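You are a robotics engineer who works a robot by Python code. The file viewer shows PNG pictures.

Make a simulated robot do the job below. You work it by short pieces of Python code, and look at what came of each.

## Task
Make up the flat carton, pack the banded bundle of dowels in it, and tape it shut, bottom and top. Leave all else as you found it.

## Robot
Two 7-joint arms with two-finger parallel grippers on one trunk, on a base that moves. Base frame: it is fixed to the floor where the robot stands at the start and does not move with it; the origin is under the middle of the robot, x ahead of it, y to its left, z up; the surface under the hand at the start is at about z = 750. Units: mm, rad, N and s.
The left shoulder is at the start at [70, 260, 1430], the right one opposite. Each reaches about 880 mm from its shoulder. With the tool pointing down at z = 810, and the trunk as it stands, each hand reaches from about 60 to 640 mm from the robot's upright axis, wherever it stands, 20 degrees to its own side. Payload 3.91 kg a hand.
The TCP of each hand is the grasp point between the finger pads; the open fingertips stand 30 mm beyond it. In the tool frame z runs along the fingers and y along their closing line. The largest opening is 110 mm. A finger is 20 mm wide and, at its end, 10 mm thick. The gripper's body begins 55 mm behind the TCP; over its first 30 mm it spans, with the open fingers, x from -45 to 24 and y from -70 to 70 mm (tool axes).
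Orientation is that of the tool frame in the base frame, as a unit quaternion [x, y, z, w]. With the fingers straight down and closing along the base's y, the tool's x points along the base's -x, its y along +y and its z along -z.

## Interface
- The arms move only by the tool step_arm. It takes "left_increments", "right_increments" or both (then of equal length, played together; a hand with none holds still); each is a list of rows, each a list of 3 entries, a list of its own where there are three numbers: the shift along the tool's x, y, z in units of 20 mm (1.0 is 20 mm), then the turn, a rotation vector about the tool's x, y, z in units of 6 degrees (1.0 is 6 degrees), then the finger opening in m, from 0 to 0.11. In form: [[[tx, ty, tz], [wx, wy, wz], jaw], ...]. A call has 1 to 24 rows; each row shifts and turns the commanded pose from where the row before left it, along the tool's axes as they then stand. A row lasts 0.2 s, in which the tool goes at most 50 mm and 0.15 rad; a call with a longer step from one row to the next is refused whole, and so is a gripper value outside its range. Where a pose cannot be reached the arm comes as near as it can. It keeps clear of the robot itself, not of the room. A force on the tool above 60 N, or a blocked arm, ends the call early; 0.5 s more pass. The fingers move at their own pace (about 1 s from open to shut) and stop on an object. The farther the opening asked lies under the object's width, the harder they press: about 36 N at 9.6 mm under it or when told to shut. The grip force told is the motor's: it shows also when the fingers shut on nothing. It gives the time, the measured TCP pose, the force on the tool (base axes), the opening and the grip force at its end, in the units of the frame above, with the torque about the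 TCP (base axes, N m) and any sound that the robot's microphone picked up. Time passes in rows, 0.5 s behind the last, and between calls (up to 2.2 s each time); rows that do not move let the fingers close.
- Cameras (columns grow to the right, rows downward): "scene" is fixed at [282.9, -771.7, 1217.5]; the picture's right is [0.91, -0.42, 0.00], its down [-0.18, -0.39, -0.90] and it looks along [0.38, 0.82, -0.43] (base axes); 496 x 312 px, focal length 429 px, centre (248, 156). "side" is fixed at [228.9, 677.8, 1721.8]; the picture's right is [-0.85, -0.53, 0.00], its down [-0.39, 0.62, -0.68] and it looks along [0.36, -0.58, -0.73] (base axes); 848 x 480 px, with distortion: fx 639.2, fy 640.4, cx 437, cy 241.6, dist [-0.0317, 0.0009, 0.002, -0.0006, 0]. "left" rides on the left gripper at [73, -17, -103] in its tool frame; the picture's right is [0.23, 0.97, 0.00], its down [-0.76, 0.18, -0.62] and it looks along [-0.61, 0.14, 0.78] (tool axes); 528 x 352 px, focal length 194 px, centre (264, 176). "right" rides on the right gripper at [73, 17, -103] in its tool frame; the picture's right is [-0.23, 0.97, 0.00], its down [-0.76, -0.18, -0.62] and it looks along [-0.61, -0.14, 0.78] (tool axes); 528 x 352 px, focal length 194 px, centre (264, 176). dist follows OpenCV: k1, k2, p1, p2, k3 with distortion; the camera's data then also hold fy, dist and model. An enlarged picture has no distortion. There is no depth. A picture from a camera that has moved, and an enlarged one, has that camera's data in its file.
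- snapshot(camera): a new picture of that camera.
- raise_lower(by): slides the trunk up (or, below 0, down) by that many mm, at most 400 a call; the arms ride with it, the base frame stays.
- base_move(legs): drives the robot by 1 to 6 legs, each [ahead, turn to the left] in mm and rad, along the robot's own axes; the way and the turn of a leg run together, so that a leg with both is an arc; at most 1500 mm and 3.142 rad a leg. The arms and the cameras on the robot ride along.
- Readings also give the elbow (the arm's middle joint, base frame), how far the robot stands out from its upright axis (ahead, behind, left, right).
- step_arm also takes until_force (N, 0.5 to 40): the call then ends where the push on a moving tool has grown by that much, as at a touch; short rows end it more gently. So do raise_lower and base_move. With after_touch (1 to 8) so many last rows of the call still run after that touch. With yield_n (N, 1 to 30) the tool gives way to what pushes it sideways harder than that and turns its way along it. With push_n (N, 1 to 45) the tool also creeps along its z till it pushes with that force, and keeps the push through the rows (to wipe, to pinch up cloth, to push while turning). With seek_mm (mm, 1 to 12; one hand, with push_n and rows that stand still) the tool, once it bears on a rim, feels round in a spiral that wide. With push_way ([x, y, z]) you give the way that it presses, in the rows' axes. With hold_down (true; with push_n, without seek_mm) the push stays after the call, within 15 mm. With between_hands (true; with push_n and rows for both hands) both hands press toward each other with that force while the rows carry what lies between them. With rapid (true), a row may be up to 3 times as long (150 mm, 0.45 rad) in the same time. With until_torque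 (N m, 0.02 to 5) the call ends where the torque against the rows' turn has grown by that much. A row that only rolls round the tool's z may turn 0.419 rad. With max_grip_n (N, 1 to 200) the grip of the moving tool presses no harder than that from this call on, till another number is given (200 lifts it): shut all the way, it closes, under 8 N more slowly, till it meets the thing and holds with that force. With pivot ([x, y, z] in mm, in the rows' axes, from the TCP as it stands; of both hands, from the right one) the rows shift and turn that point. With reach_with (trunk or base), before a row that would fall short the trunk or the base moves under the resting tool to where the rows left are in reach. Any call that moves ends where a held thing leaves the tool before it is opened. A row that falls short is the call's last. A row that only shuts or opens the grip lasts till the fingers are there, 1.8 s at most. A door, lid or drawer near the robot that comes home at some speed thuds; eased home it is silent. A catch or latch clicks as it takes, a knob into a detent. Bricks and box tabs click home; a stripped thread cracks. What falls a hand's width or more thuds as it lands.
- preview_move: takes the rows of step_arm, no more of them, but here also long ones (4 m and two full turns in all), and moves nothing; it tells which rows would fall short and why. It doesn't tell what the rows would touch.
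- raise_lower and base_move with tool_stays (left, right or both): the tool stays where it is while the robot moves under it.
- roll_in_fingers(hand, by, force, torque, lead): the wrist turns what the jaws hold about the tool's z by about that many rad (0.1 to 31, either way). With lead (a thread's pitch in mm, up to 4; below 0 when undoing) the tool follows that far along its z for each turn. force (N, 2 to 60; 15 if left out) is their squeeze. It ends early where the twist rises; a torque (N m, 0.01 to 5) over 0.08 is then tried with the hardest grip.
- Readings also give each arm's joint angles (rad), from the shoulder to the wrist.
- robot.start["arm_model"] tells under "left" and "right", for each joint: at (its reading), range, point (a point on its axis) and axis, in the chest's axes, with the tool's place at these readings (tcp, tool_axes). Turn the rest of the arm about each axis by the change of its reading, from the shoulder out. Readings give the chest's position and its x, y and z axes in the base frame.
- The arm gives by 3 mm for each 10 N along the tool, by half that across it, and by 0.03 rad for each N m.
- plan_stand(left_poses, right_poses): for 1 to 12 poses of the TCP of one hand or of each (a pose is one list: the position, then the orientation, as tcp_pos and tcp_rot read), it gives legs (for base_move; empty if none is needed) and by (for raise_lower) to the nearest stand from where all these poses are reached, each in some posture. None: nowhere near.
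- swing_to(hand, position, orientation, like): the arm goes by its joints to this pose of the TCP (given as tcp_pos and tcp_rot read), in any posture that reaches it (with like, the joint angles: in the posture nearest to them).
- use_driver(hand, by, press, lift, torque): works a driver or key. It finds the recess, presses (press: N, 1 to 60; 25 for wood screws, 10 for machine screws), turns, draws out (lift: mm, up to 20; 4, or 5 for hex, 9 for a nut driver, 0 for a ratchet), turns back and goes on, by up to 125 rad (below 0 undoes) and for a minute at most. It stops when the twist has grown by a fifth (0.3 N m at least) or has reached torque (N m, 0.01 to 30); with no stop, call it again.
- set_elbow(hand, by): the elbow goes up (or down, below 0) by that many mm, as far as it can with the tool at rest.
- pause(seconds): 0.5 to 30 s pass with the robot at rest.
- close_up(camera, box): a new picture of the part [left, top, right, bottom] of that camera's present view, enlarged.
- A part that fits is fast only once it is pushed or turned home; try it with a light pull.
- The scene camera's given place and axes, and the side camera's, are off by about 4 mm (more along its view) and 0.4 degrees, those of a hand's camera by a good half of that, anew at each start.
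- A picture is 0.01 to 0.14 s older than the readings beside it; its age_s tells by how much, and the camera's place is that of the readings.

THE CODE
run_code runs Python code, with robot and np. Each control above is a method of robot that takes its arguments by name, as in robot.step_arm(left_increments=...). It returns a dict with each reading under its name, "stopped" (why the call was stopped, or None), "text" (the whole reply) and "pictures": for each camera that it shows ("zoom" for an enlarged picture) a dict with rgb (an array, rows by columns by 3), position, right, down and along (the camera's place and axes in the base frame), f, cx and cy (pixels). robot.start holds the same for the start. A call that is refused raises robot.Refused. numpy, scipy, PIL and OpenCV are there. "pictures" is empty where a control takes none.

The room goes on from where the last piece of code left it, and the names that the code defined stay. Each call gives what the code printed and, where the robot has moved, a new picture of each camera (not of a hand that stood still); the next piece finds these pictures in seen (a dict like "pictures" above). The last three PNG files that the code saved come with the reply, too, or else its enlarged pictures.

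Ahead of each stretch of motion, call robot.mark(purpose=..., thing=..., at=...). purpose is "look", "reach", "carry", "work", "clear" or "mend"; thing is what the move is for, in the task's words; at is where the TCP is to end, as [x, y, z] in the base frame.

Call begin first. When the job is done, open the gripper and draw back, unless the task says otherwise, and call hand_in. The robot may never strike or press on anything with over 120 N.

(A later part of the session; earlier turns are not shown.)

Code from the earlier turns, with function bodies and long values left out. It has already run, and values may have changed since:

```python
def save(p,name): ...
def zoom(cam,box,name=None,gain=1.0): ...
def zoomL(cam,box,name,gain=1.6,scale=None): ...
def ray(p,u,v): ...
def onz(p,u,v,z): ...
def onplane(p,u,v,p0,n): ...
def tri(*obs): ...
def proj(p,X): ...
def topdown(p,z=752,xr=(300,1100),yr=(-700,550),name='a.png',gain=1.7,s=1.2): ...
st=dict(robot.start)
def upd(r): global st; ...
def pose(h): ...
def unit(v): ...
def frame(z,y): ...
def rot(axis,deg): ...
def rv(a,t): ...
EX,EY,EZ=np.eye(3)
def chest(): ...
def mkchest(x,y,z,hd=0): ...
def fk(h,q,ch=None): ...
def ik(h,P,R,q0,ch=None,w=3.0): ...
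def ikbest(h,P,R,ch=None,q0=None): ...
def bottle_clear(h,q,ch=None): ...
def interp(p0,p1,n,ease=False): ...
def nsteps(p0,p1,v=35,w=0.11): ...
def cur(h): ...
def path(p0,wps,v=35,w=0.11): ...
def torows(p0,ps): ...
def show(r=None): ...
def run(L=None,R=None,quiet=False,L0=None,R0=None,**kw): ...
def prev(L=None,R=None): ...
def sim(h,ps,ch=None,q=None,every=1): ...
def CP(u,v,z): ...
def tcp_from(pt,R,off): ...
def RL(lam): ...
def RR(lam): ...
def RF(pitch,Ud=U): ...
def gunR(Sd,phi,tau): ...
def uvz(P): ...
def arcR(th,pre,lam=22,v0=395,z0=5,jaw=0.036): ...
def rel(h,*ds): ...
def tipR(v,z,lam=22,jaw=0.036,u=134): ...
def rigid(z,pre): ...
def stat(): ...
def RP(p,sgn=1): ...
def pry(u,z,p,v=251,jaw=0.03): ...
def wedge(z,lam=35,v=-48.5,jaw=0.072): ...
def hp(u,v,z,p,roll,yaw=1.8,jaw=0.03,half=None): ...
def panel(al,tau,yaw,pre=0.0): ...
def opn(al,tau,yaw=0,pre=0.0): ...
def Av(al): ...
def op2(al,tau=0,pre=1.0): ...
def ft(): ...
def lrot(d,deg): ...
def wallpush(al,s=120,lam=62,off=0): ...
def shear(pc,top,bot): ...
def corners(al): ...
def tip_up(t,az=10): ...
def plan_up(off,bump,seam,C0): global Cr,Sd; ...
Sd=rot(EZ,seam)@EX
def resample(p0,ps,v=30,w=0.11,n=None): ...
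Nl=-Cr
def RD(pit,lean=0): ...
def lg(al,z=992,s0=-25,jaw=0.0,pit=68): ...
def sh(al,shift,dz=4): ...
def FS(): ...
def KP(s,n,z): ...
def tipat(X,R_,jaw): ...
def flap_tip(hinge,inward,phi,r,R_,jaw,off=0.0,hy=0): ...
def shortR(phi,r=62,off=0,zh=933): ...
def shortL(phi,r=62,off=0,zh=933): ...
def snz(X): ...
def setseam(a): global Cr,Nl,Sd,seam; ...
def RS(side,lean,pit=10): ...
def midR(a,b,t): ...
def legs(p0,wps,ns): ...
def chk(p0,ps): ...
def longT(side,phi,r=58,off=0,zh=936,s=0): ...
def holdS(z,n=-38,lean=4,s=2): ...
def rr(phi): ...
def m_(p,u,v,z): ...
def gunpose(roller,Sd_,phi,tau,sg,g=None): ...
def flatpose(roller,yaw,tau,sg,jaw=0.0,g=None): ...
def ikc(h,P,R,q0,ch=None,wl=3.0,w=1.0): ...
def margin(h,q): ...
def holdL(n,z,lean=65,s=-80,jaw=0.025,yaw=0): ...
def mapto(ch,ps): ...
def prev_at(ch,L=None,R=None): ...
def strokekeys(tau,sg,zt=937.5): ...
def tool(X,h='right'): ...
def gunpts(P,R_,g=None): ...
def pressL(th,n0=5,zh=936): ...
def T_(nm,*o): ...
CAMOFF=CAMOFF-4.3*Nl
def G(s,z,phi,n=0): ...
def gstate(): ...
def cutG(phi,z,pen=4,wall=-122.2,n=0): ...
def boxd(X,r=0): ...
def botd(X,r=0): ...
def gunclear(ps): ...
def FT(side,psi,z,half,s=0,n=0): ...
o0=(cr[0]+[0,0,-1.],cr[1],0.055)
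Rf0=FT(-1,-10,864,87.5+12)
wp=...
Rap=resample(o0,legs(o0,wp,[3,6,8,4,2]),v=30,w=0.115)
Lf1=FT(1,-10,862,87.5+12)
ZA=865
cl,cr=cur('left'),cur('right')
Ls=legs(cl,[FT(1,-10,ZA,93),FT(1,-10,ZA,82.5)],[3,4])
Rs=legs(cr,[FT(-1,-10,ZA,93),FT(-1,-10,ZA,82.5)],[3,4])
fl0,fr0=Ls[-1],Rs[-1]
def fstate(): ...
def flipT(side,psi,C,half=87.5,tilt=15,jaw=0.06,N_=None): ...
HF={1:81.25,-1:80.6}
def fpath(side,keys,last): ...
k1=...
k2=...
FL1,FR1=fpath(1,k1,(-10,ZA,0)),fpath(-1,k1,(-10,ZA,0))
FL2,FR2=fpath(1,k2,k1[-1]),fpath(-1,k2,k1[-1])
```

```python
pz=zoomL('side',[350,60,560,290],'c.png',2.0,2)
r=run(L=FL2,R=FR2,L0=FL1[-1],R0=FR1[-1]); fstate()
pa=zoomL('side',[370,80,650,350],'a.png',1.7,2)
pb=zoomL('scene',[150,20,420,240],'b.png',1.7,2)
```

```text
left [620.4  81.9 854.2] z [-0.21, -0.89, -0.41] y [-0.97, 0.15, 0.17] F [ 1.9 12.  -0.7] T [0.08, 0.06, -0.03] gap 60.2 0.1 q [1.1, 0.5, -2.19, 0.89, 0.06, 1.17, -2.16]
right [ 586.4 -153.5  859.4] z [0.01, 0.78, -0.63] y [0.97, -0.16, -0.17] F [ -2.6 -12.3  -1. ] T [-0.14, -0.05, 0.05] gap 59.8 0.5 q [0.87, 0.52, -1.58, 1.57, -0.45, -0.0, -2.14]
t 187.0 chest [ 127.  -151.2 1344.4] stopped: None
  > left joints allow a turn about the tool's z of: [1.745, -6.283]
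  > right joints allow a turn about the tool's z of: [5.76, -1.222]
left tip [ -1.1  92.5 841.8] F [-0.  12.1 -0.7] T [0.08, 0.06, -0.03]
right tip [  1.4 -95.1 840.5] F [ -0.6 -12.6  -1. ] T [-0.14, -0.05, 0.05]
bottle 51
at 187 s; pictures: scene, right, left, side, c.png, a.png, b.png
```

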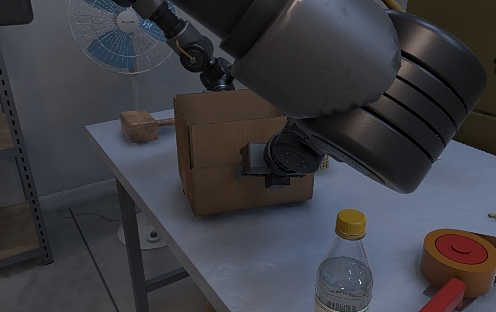

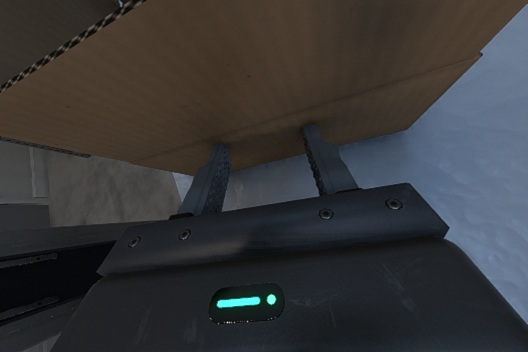

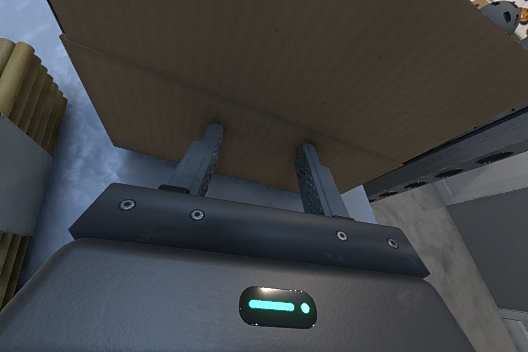

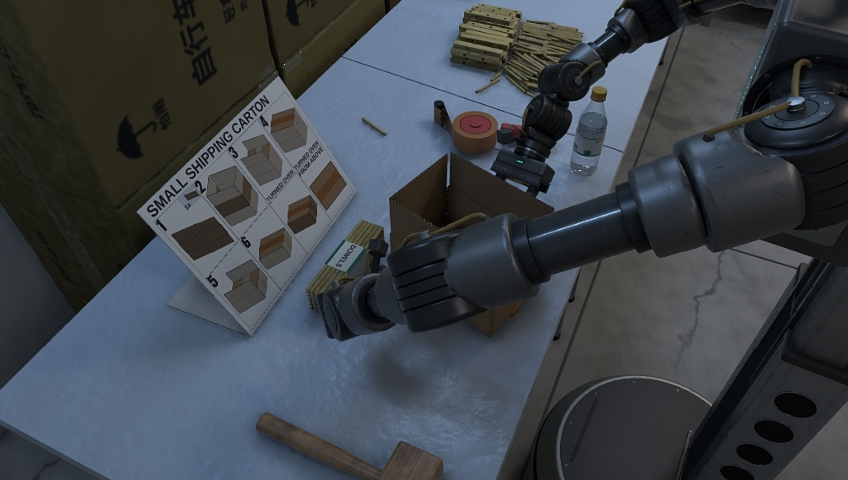

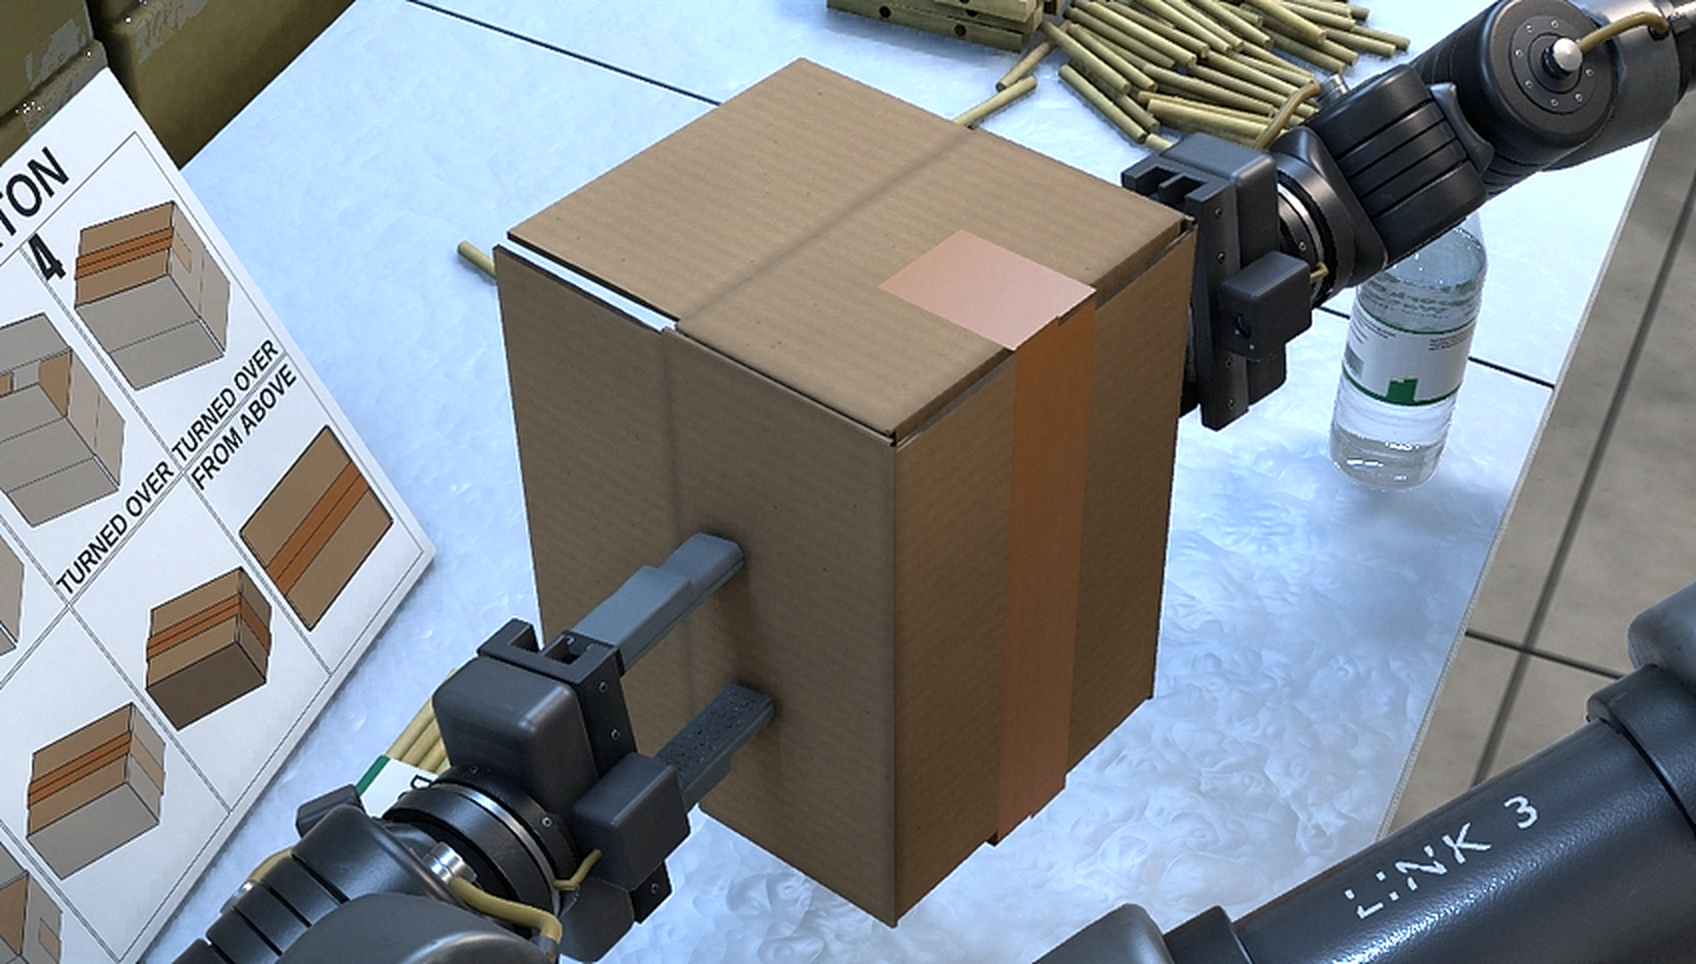

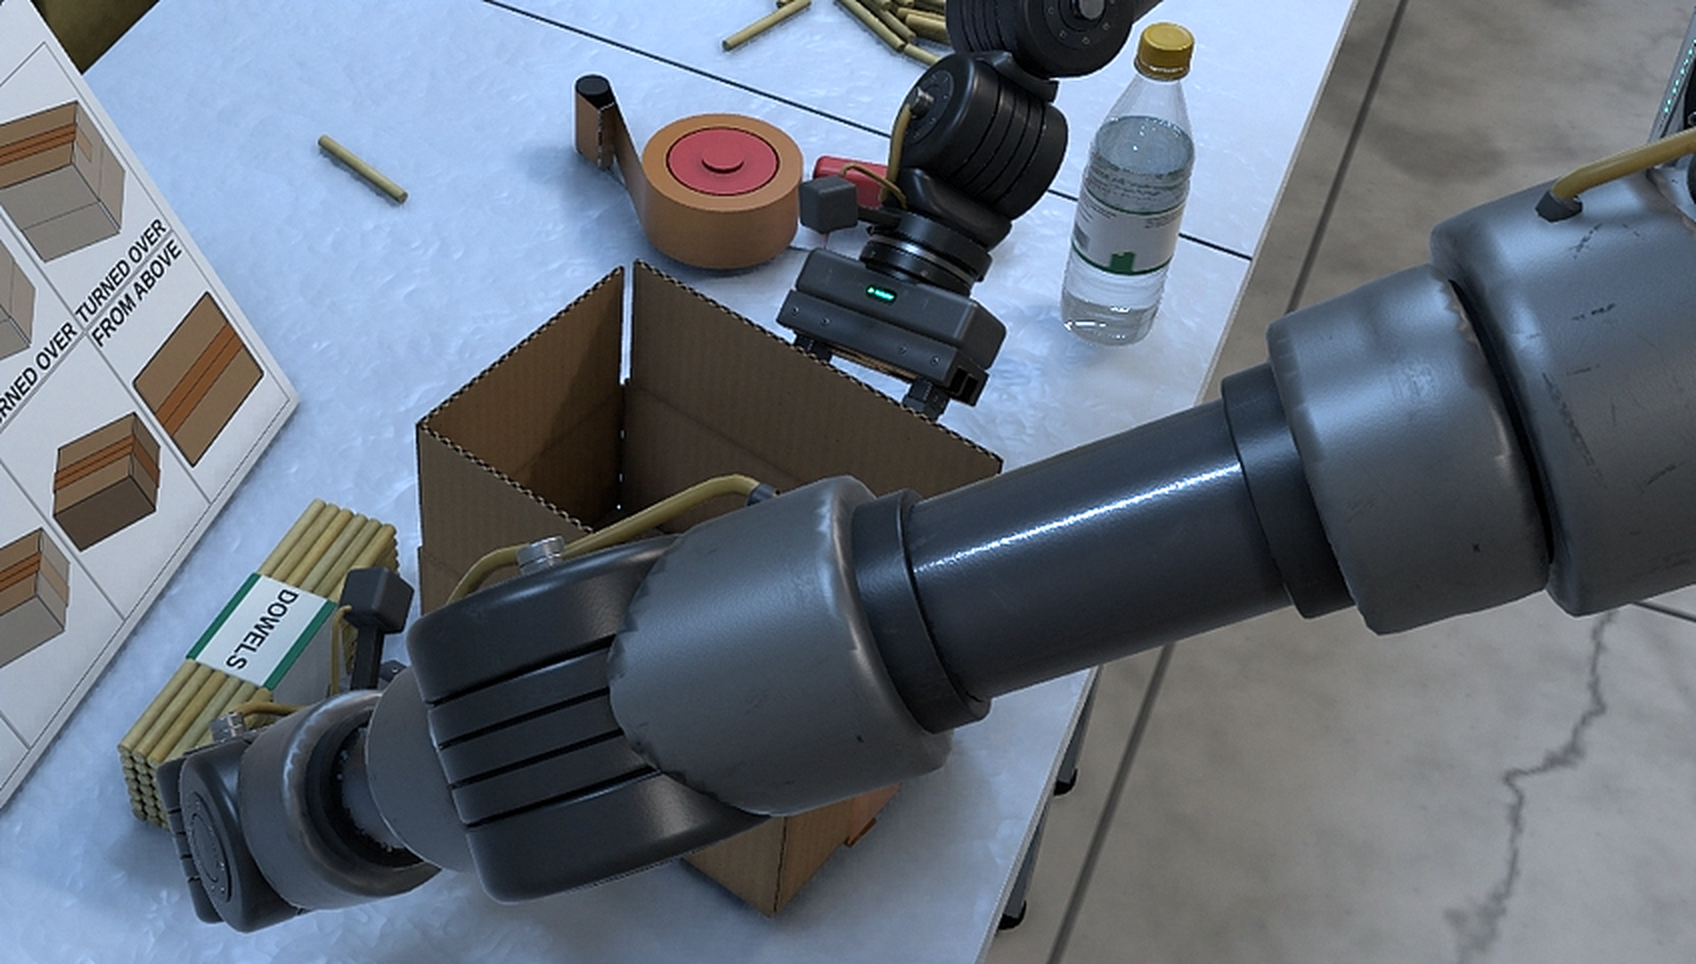

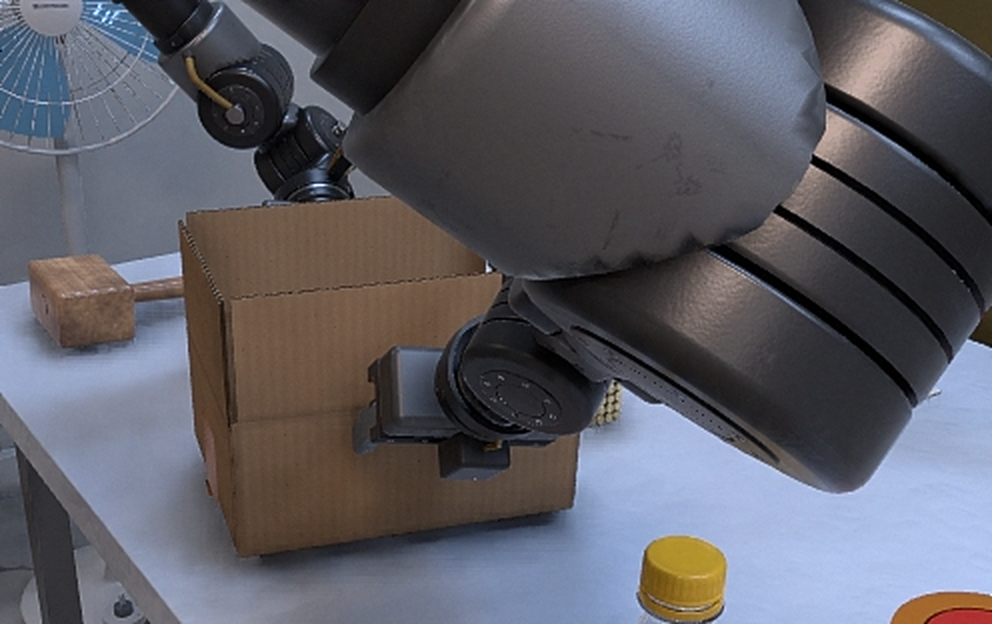

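```python
for p_,u,v,n in [(pb,240,557,-88.5),(pb,573,508,-88.5),(pa,773,916,87)]: print(snz(onplane(p_,u,v,KP(0,n,0)+CAMOFF,Nl)-CAMOFF))
zs=[837,832,828,825,822,819]
r=run(L=[FT(1,170,z,HF[1]) for z in zs],R=[FT(-1,170,z,HF[-1]) for z in zs],L0=FL2[-1],R0=FR2[-1],until_force=3); fstate()
pa=zoomL('side',[290,190,420,330],'a.png',1.7,2)
pb=zoomL('scene',[150,60,370,240],'b.png',1.7,2)
```

```text
[-115.2  -88.5  770.1]
[123.1 -88.5 769.3]
[-117.5   87.   760.8]
left [620.8  82.3 841.7] z [-0.21, -0.88, -0.41] y [-0.97, 0.16, 0.17] F [0.9 1.2 0.3] T [0.02, 0.01, 0.01] gap 60.2 0.1 q [1.06, 0.47, -2.18, 0.81, 0.07, 1.2, -2.17]
right [ 587.3 -152.   845.6] z [0.01, 0.77, -0.63] y [0.97, -0.16, -0.17] F [-0.8 -0.7  0.2] T [0.0, 0.01, 0.03] gap 59.6 0.0 q [0.86, 0.51, -1.59, 1.52, -0.44, 0.01, -2.16]
t 188.4 chest [ 127.1 -151.3 1344.3] stopped: stopped in row 5 (right hand): the force on the tool changed by as much as was asked; the commanded pose now lies on the row's line, as far along as the tool got
  > left joints allow a turn about the tool's z of: [1.571, -6.109]
  > right joints allow a turn about the tool's z of: [5.76, -1.222]
  > stopped in row 5 (right hand): the force on the tool changed by as much as was asked; the commanded pose now lies on the row's line, as far along as the tool got
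left tip [ -0.8  93.  829.3] F [0.7 1.3 0.3] T [0.02, 0.01, 0.01]
right tip [  2.  -93.5 826.6] F [-0.7 -0.8  0.2] T [0.0, 0.01, 0.03]
bottle 43
at 188 s; pictures: scene, right, left, side, a.png, b.png
```

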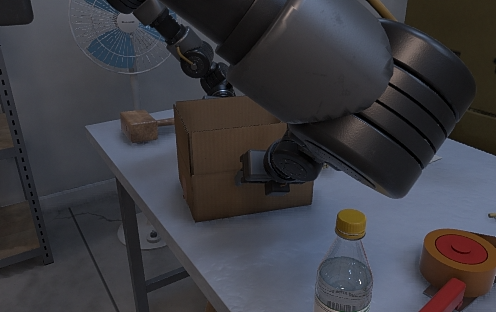

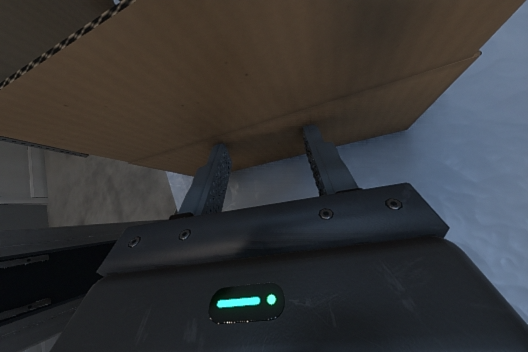

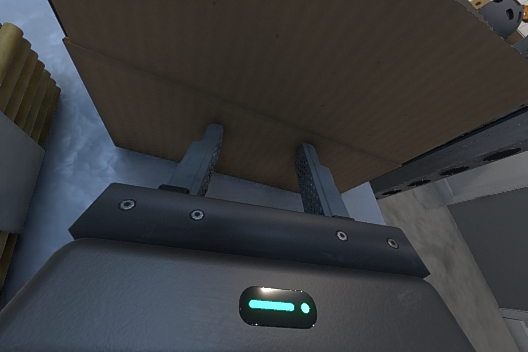

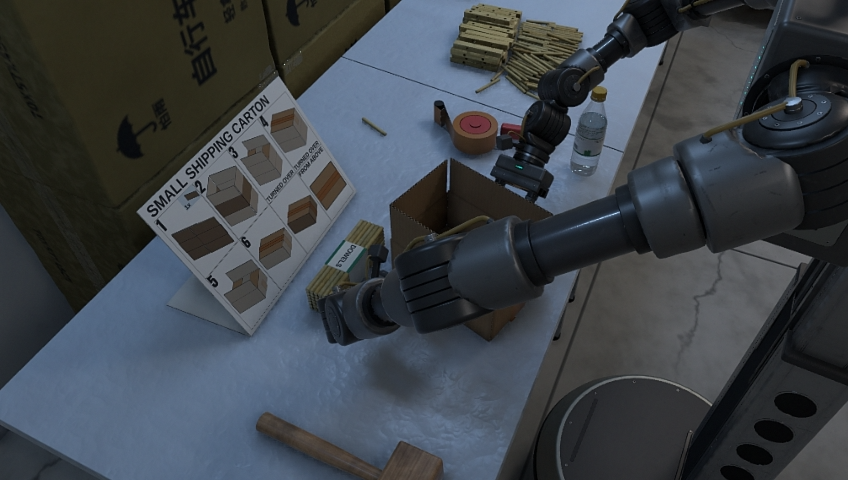

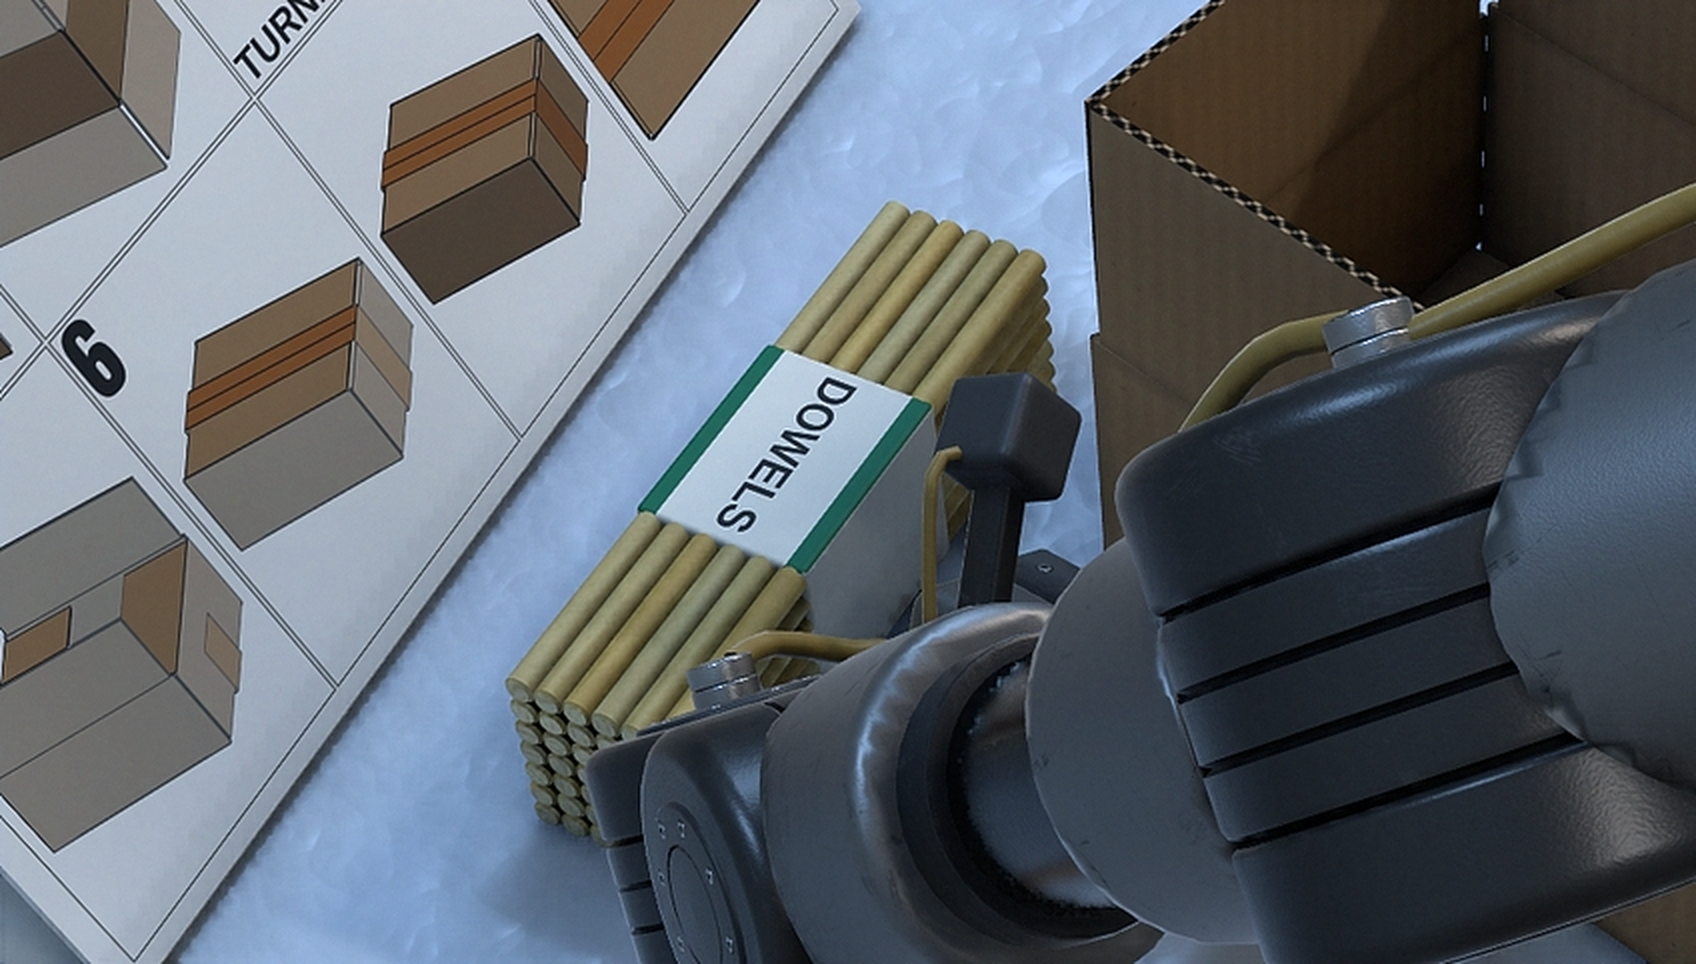

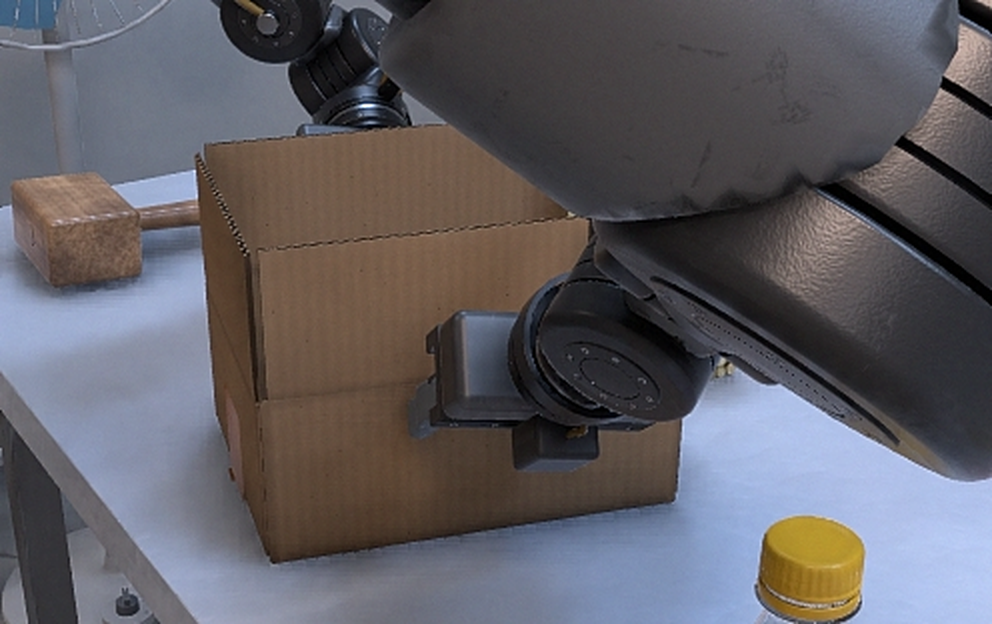

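```python
cs=[onz(pa,u,v,811)-CAMOFF for u,v in [(768,344),(932,403),(805,573),(638,508)]]; print(np.round(cs,1))
Bc=np.mean(cs,0); d=(cs[2]+cs[3]-cs[0]-cs[1])/2; print(Bc,np.degrees(np.arctan2(d[1],d[0])),np.linalg.norm(d),np.linalg.norm(cs[0]-cs[1]))
e1=onz(pa,519,690,806)-CAMOFF; e2=onz(pa,897,213,806)-CAMOFF; d=e1-e2; print(e1,e2,np.degrees(np.arctan2(d[1],d[0])),np.linalg.norm(d))
BY=96.0
def Rdown(xhead): 
    x=rot(EZ,xhead)@EX; return frame(-EZ,np.cross(-EZ,x))
Bpick=(np.array([Bc[0],Bc[1],795.]),Rdown(BY+180),0.08)
c0,Rc0=chest()
for dz in (-120,-150,-180,-210):
  for lean in (0,15):
    R_=rot(rot(EZ,BY-90)@EX,-lean)@Bpick[1]
    ch=(c0+[0,0,dz],Rc0)
    for q0 in (np.array(st['left_joint angles']),[1.2,0,0,0.5,0,-1.3,-1.5]):
        q,e=ikc('left',Bpick[0],R_,q0,ch); print(dz,lean,np.round(R_[:,2],2).tolist(),'e%.0f m%.2f'%(e,margin('left',q)),np.round(q,2).tolist(),np.round(fk('left',q,ch)[2][3]))
for dx in (80,110,140):
    ch=(c0+Rc0[:,0]*dx,Rc0)
    for q0 in (np.array(st['left_joint angles']),[1.2,0,0,0.5,0,-1.3,-1.5]):
      for z in (795,1010):
        q,e=ikc('left',np.r_[Bc[:2],z],Bpick[1],q0,ch); print('dx',dx,z,'e%.0f m%.2f'%(e,margin('left',q)),np.round(q,2).tolist(),np.round(fk('left',q,ch)[2][3]))
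```

```text
[[836.7  52.5 812.5]
 [783.6  46.2 812.5]
 [775.8 115.1 812.5]
 [829.  120.7 812.5]]
[806.2  83.6 812.5] 96.46686838001543 68.96618481987129 53.451813092915245
[818.6 184.9 807.5] [840.3 -13.3 807.5] 96.27237590761786 199.30207235423072
-120 0 [0.0, 0.0, -1.0] e7 m0.01 [1.38, -0.1, -2.56, 0.35, -0.87, 0.76, -2.25] [ 545.   83. 1127.]
-120 0 [0.0, 0.0, -1.0] e0 m0.23 [1.0, -0.17, -0.03, 0.46, 0.61, -1.45, 1.16] [ 513.   70. 1048.]
-120 15 [0.03, -0.26, -0.97] e0 m0.14 [1.41, 0.06, -2.43, 0.5, -0.64, 0.79, -2.19] [ 548.  140. 1139.]
-120 15 [0.03, -0.26, -0.97] e0 m0.15 [1.4, 0.05, -2.41, 0.49, -0.66, 0.79, -2.21] [ 548.  138. 1137.]
-150 0 [0.0, 0.0, -1.0] e1 m0.01 [1.45, -0.09, -2.56, 0.42, -0.89, 0.77, -2.25] [ 551.   87. 1122.]
-150 0 [0.0, 0.0, -1.0] e0 m0.22 [1.02, -0.18, -0.07, 0.51, 0.8, -1.52, 1.0] [ 517.   65. 1027.]
-150 15 [0.03, -0.26, -0.97] e0 m0.23 [1.47, 0.1, -2.33, 0.6, -0.75, 0.73, -2.26] [ 552.  153. 1136.]
-150 15 [0.03, -0.26, -0.97] e0 m0.27 [1.46, 0.09, -2.3, 0.56, -0.8, 0.72, -2.3] [ 552.  150. 1132.]
-180 0 [0.0, 0.0, -1.0] e0 m0.05 [1.54, -0.05, -2.52, 0.57, -0.9, 0.73, -2.21] [ 557.  103. 1129.]
-180 0 [0.0, 0.0, -1.0] e0 m0.23 [1.05, -0.18, -0.15, 0.55, 0.93, -1.62, 0.9] [ 521.   65. 1005.]
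-180 15 [0.03, -0.26, -0.97] e0 m0.29 [1.54, 0.13, -2.28, 0.68, -0.82, 0.69, -2.28] [ 554.  165. 1131.]
-180 15 [0.03, -0.26, -0.97] e0 m0.34 [1.52, 0.13, -2.22, 0.64, -0.89, 0.67, -2.34] [ 554.  161. 1125.]
-210 0 [0.0, 0.0, -1.0] e0 m0.10 [1.61, -0.02, -2.47, 0.64, -0.96, 0.71, -2.23] [ 559.  110. 1125.]
-210 0 [0.0, 0.0, -1.0] e0 m0.25 [1.07, -0.15, -0.25, 0.6, 1.01, -1.74, 0.86] [524.  71. 981.]
-210 15 [0.03, -0.26, -0.97] e0 m0.31 [1.6, 0.16, -2.25, 0.75, -0.86, 0.68, -2.27] [ 554.  174. 1125.]
-210 15 [0.03, -0.26, -0.97] e0 m0.39 [1.57, 0.15, -2.18, 0.7, -0.95, 0.65, -2.35] [ 554.  171. 1118.]
dx 80 795 e0 m0.32 [1.21, 0.02, -2.25, 0.56, -0.87, 0.32, -2.32] [ 606.  124. 1191.]
dx 80 1010 e0 m0.40 [1.7, 0.24, -2.17, 1.27, -1.06, 0.28, -2.04] [ 627.  208. 1375.]
dx 80 795 e0 m0.19 [0.71, -0.21, 0.05, 0.64, 0.74, -1.29, 0.99] [ 529.   59. 1084.]
dx 80 1010 e45 m0.01 [1.03, -0.11, -0.56, 0.61, 1.46, -2.0, 0.55] [ 597.   82. 1175.]
dx 110 795 e0 m0.48 [1.22, 0.14, -2.09, 0.83, -0.92, 0.09, -2.29] [ 636.  171. 1200.]
dx 110 1010 e0 m0.41 [1.72, 0.29, -2.15, 1.44, -1.06, 0.21, -1.95] [ 651.  230. 1381.]
dx 110 795 e0 m0.21 [0.58, -0.19, -0.08, 0.87, 0.84, -1.42, 0.94] [ 523.   62. 1052.]
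dx 110 1010 e71 m0.01 [1.01, -0.12, -0.56, 0.62, 1.46, -2.0, 0.56] [ 622.   82. 1166.]
dx 140 795 e0 m0.52 [1.22, 0.22, -2.05, 1.03, -0.93, -0.03, -2.22] [ 662.  203. 1202.]
dx 140 1010 e0 m0.41 [1.73, 0.34, -2.13, 1.59, -1.06, 0.14, -1.86] [ 675.  248. 1385.]
dx 140 795 e0 m0.26 [0.47, -0.15, -0.2, 1.05, 0.89, -1.53, 0.96] [ 520.   75. 1026.]
dx 140 1010 e57 m0.01 [0.5, -0.07, -0.13, 1.6, 0.0, -2.0, 1.75] [ 530.  106. 1029.]
at 188 s; pictures: none, as the robot has not moved
```

```python
BY=96.3; DZ=140
Rb=rot(rot(EZ,BY-90)@EX,-15)@Rdown(BY+180); bax=rot(EZ,BY)@EX
Bpick=(np.array([Bc[0],Bc[1],796.])+bax*3,Rb,0.085)
Bpre=(Bpick[0]+[0,0,DZ],Rb,0.085)
cl,cr=cur('left'),cur('right')
Lps=resample(cl,legs(cl,[(cl[0]+Nl*22+EZ*10,cl[1],0.06),(KP(90,165,915),midR(cl[1],Rb,0.5),0.085),Bpre],[2,7,7]),n=14)
Rwait=(np.array([680,-275,1015.]),RD(82),0.10)
Rps=resample(cr,legs(cr,[(cr[0]-Nl*14+EZ*16,cr[1],0.06),(KP(50,-165,945),midR(cr[1],Rwait[1],0.35),0.06),Rwait],[2,6,10]),n=19)
chk(cl,Lps);chk(cr,Rps)
def handclear(h,ps,f=None):
    f=f or boxd; out=[]
    for p in ps:
        j=p[2]*500+5
        out.append(round(min(f(p[0]+p[1]@np.array(o),r_) for o,r_ in [([80,17 if h=='right' else -17,-112],22),([0,j,22],10),([0,-j,22],10),([-40,0,-65],10),([-20,60,-60],8),([-20,-60,-60],8),([20,60,-60],8),([20,-60,-60],8),([0,0,-140],42),([0,0,-190],50)])))
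    print(h,out)
handclear('left',Lps); handclear('right',Rps)
sim('left',Lps,every=5); qr=sim('right',Rps,every=3); print('after trunk',bottle_clear('right',qr,(c0-[0,0,DZ],Rc0)))
prev(L=Lps,R=Rps)
```

```text
max step 19 mm 0.071 rad
max step 25 mm 0.103 rad
left [18, 24, 28, 31, 34, 38, 41, 43, 41, 40, 39, 38, 37, 38]
right [15, 18, 22, 25, 29, 32, 36, 29, 31, 34, 38, 43, 48, 53, 59, 65, 71, 78, 85]
l 0 [623.6  99.7 849.7] err 0.0 [1.07, 0.5, -2.18, 0.81, 0.07, 1.23, -2.17] elb [ 462.6  290.  1164.1] bottle 548
l 5 [692.2 110.4 898.9] err 0.0 [1.37, 0.47, -2.36, 0.98, -0.1, 0.94, -2.1] elb [ 503.5  287.9 1252.8] bottle 563
l 10 [763.3  98.8 926.1] err 0.0 [1.52, 0.28, -2.49, 0.91, -0.29, 0.77, -2.0] elb [ 539.6  223.6 1299.4] bottle 559
l 13 [805.9  86.6 936. ] err 0.0 [1.51, 0.1, -2.54, 0.7, -0.48, 0.77, -2.01] elb [ 552.7  159.8 1295. ] bottle 545
r 0 [ 586.6 -167.4  864.8] err 0.0 [0.89, 0.56, -1.59, 1.59, -0.46, 0.01, -2.15] elb [ 487.  -562.6 1131.6] bottle 53
r 3 [ 604.7 -186.8  904. ] err 0.0 [1.09, 0.55, -1.65, 1.62, -0.66, 0.04, -2.26] elb [ 523.6 -558.3 1185.4] bottle 122
r 6 [ 622.9 -206.1  943.2] err 0.0 [1.27, 0.52, -1.72, 1.64, -0.83, 0.09, -2.39] elb [ 551.4 -545.9 1239.9] bottle 152
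r 9 [ 637.3 -223.4  961.9] err 0.0 [1.41, 0.47, -1.8, 1.63, -0.95, 0.1, -2.57] elb [ 569.  -525.2 1280. ] bottle 150
r 12 [ 651.5 -240.6  979.6] err 0.0 [1.52, 0.41, -1.88, 1.63, -1.04, 0.07, -2.76] elb [ 579.8 -504.7 1316. ] bottle 155
r 15 [ 665.8 -257.8  997.3] err 0.0 [1.61, 0.36, -1.95, 1.66, -1.11, 0.01, -2.94] elb [ 585.1 -487.2 1347.5] bottle 164
r 18 [ 680. -275. 1015.] err 0.0 [1.89, 0.18, -2.42, 1.76, -0.77, 0.04, -2.97] elb [ 580.8 -427.9 1440.9] bottle 177
after trunk 121.7944984509289
every row is in reach
at 188 s; pictures: scene, side
```

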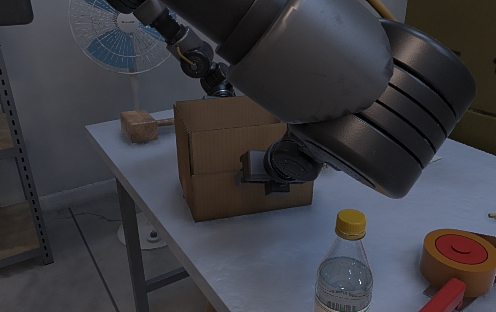

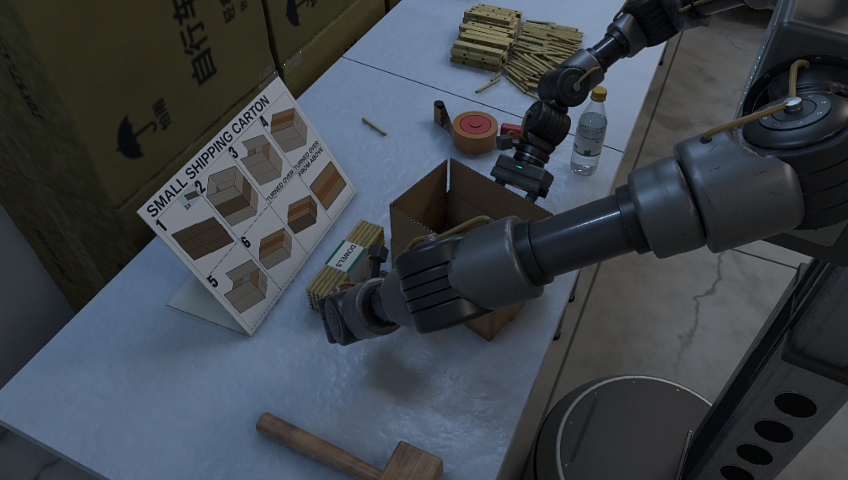

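```python
def RD2(p): return RD(p)@rot(EZ,180)
Rwait=(np.array([680,-275,1015.]),RD2(82),0.10)
Rps=resample(cr,legs(cr,[(cr[0]-Nl*14+EZ*16,cr[1],0.06),(KP(50,-170,945),midR(cr[1],Rwait[1],0.35),0.06),Rwait],[2,6,10]),n=16)
chk(cr,Rps); handclear('right',Rps); qr=sim('right',Rps,every=3); b_=bottle_clear('right',qr,(c0-[0,0,DZ],Rc0)); print('after trunk',b_)
ok=min(boxd(p[0]+p[1]@np.array([80,17,-112]),22) for p in Rps)>12 and b_>50
if ok:
    robot.mark(purpose='reach',thing='bundle of dowels',at=Bpick[0].tolist())
    r=run(L=Lps,R=Rps)
    pl=zoomL('left',[0,0,528,352],'a.png',1.6,2)
    pb=zoomL('scene',[150,20,420,240],'b.png',1.7,3)
    pa=zoomL('side',[370,80,650,350],'c.png',1.7,2)
```

```text
max step 26 mm 0.108 rad
right [15, 19, 24, 29, 33, 39, 31, 34, 39, 44, 50, 56, 62, 69, 77, 85]
r 0 [ 587.  -168.2  865.9] err 0.0 [0.88, 0.57, -1.57, 1.61, -0.46, -0.02, -2.11] elb [ 483.7 -565.5 1129.6] bottle 51
r 3 [ 608.3 -194.1  912.7] err 0.0 [0.96, 0.63, -1.51, 1.8, -0.6, -0.28, -1.72] elb [ 492.2 -586.7 1159.1] bottle 101
r 6 [ 628.3 -217.8  951.6] err 0.0 [1.08, 0.63, -1.48, 1.89, -0.84, -0.45, -1.24] elb [ 514.1 -583.8 1193.8] bottle 145
r 9 [ 645.5 -236.9  972.7] err 0.0 [1.2, 0.56, -1.49, 1.88, -1.12, -0.5, -0.76] elb [ 540.7 -558.7 1224.9] bottle 147
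r 12 [ 662.8 -255.9  993.9] err 0.0 [1.31, 0.47, -1.5, 1.8, -1.37, -0.43, -0.36] elb [ 563.9 -525.8 1257.2] bottle 158
r 15 [ 680. -275. 1015.] err 0.0 [1.49, 0.38, -1.67, 1.66, -1.44, -0.23, -0.06] elb [ 582.8 -491.5 1312.1] bottle 177
after trunk 121.79204198014037
left [806.1  86.4 935.8] z [0.03, -0.26, -0.97] y [-0.99, -0.11, 0.0] F [0.5 0.  0.6] T [-0.02, -0.01, 0.03] gap 84.5 0.0 q [1.46, 0.1, -2.37, 0.59, -0.71, 0.74, -2.22]
right [ 680.4 -275.1 1016. ] z [0.13, -0.03, -0.99] y [-0.16, -0.99, 0.01] F [-0.4 -1.2 -0.7] T [0.0, 0.01, -0.01] gap 99.6 0.1 q [1.59, 0.36, -1.83, 1.68, -1.32, -0.15, -0.02]
t 192.0 chest [ 127.4 -151.6 1341.7] stopped: None
  > left joints allow a turn about the tool's z of: [0.873, -5.411]
  > right joints allow a turn about the tool's z of: [2.967, -3.142]
at 192 s; pictures: scene, right, left, side, a.png, b.png, c.png
```

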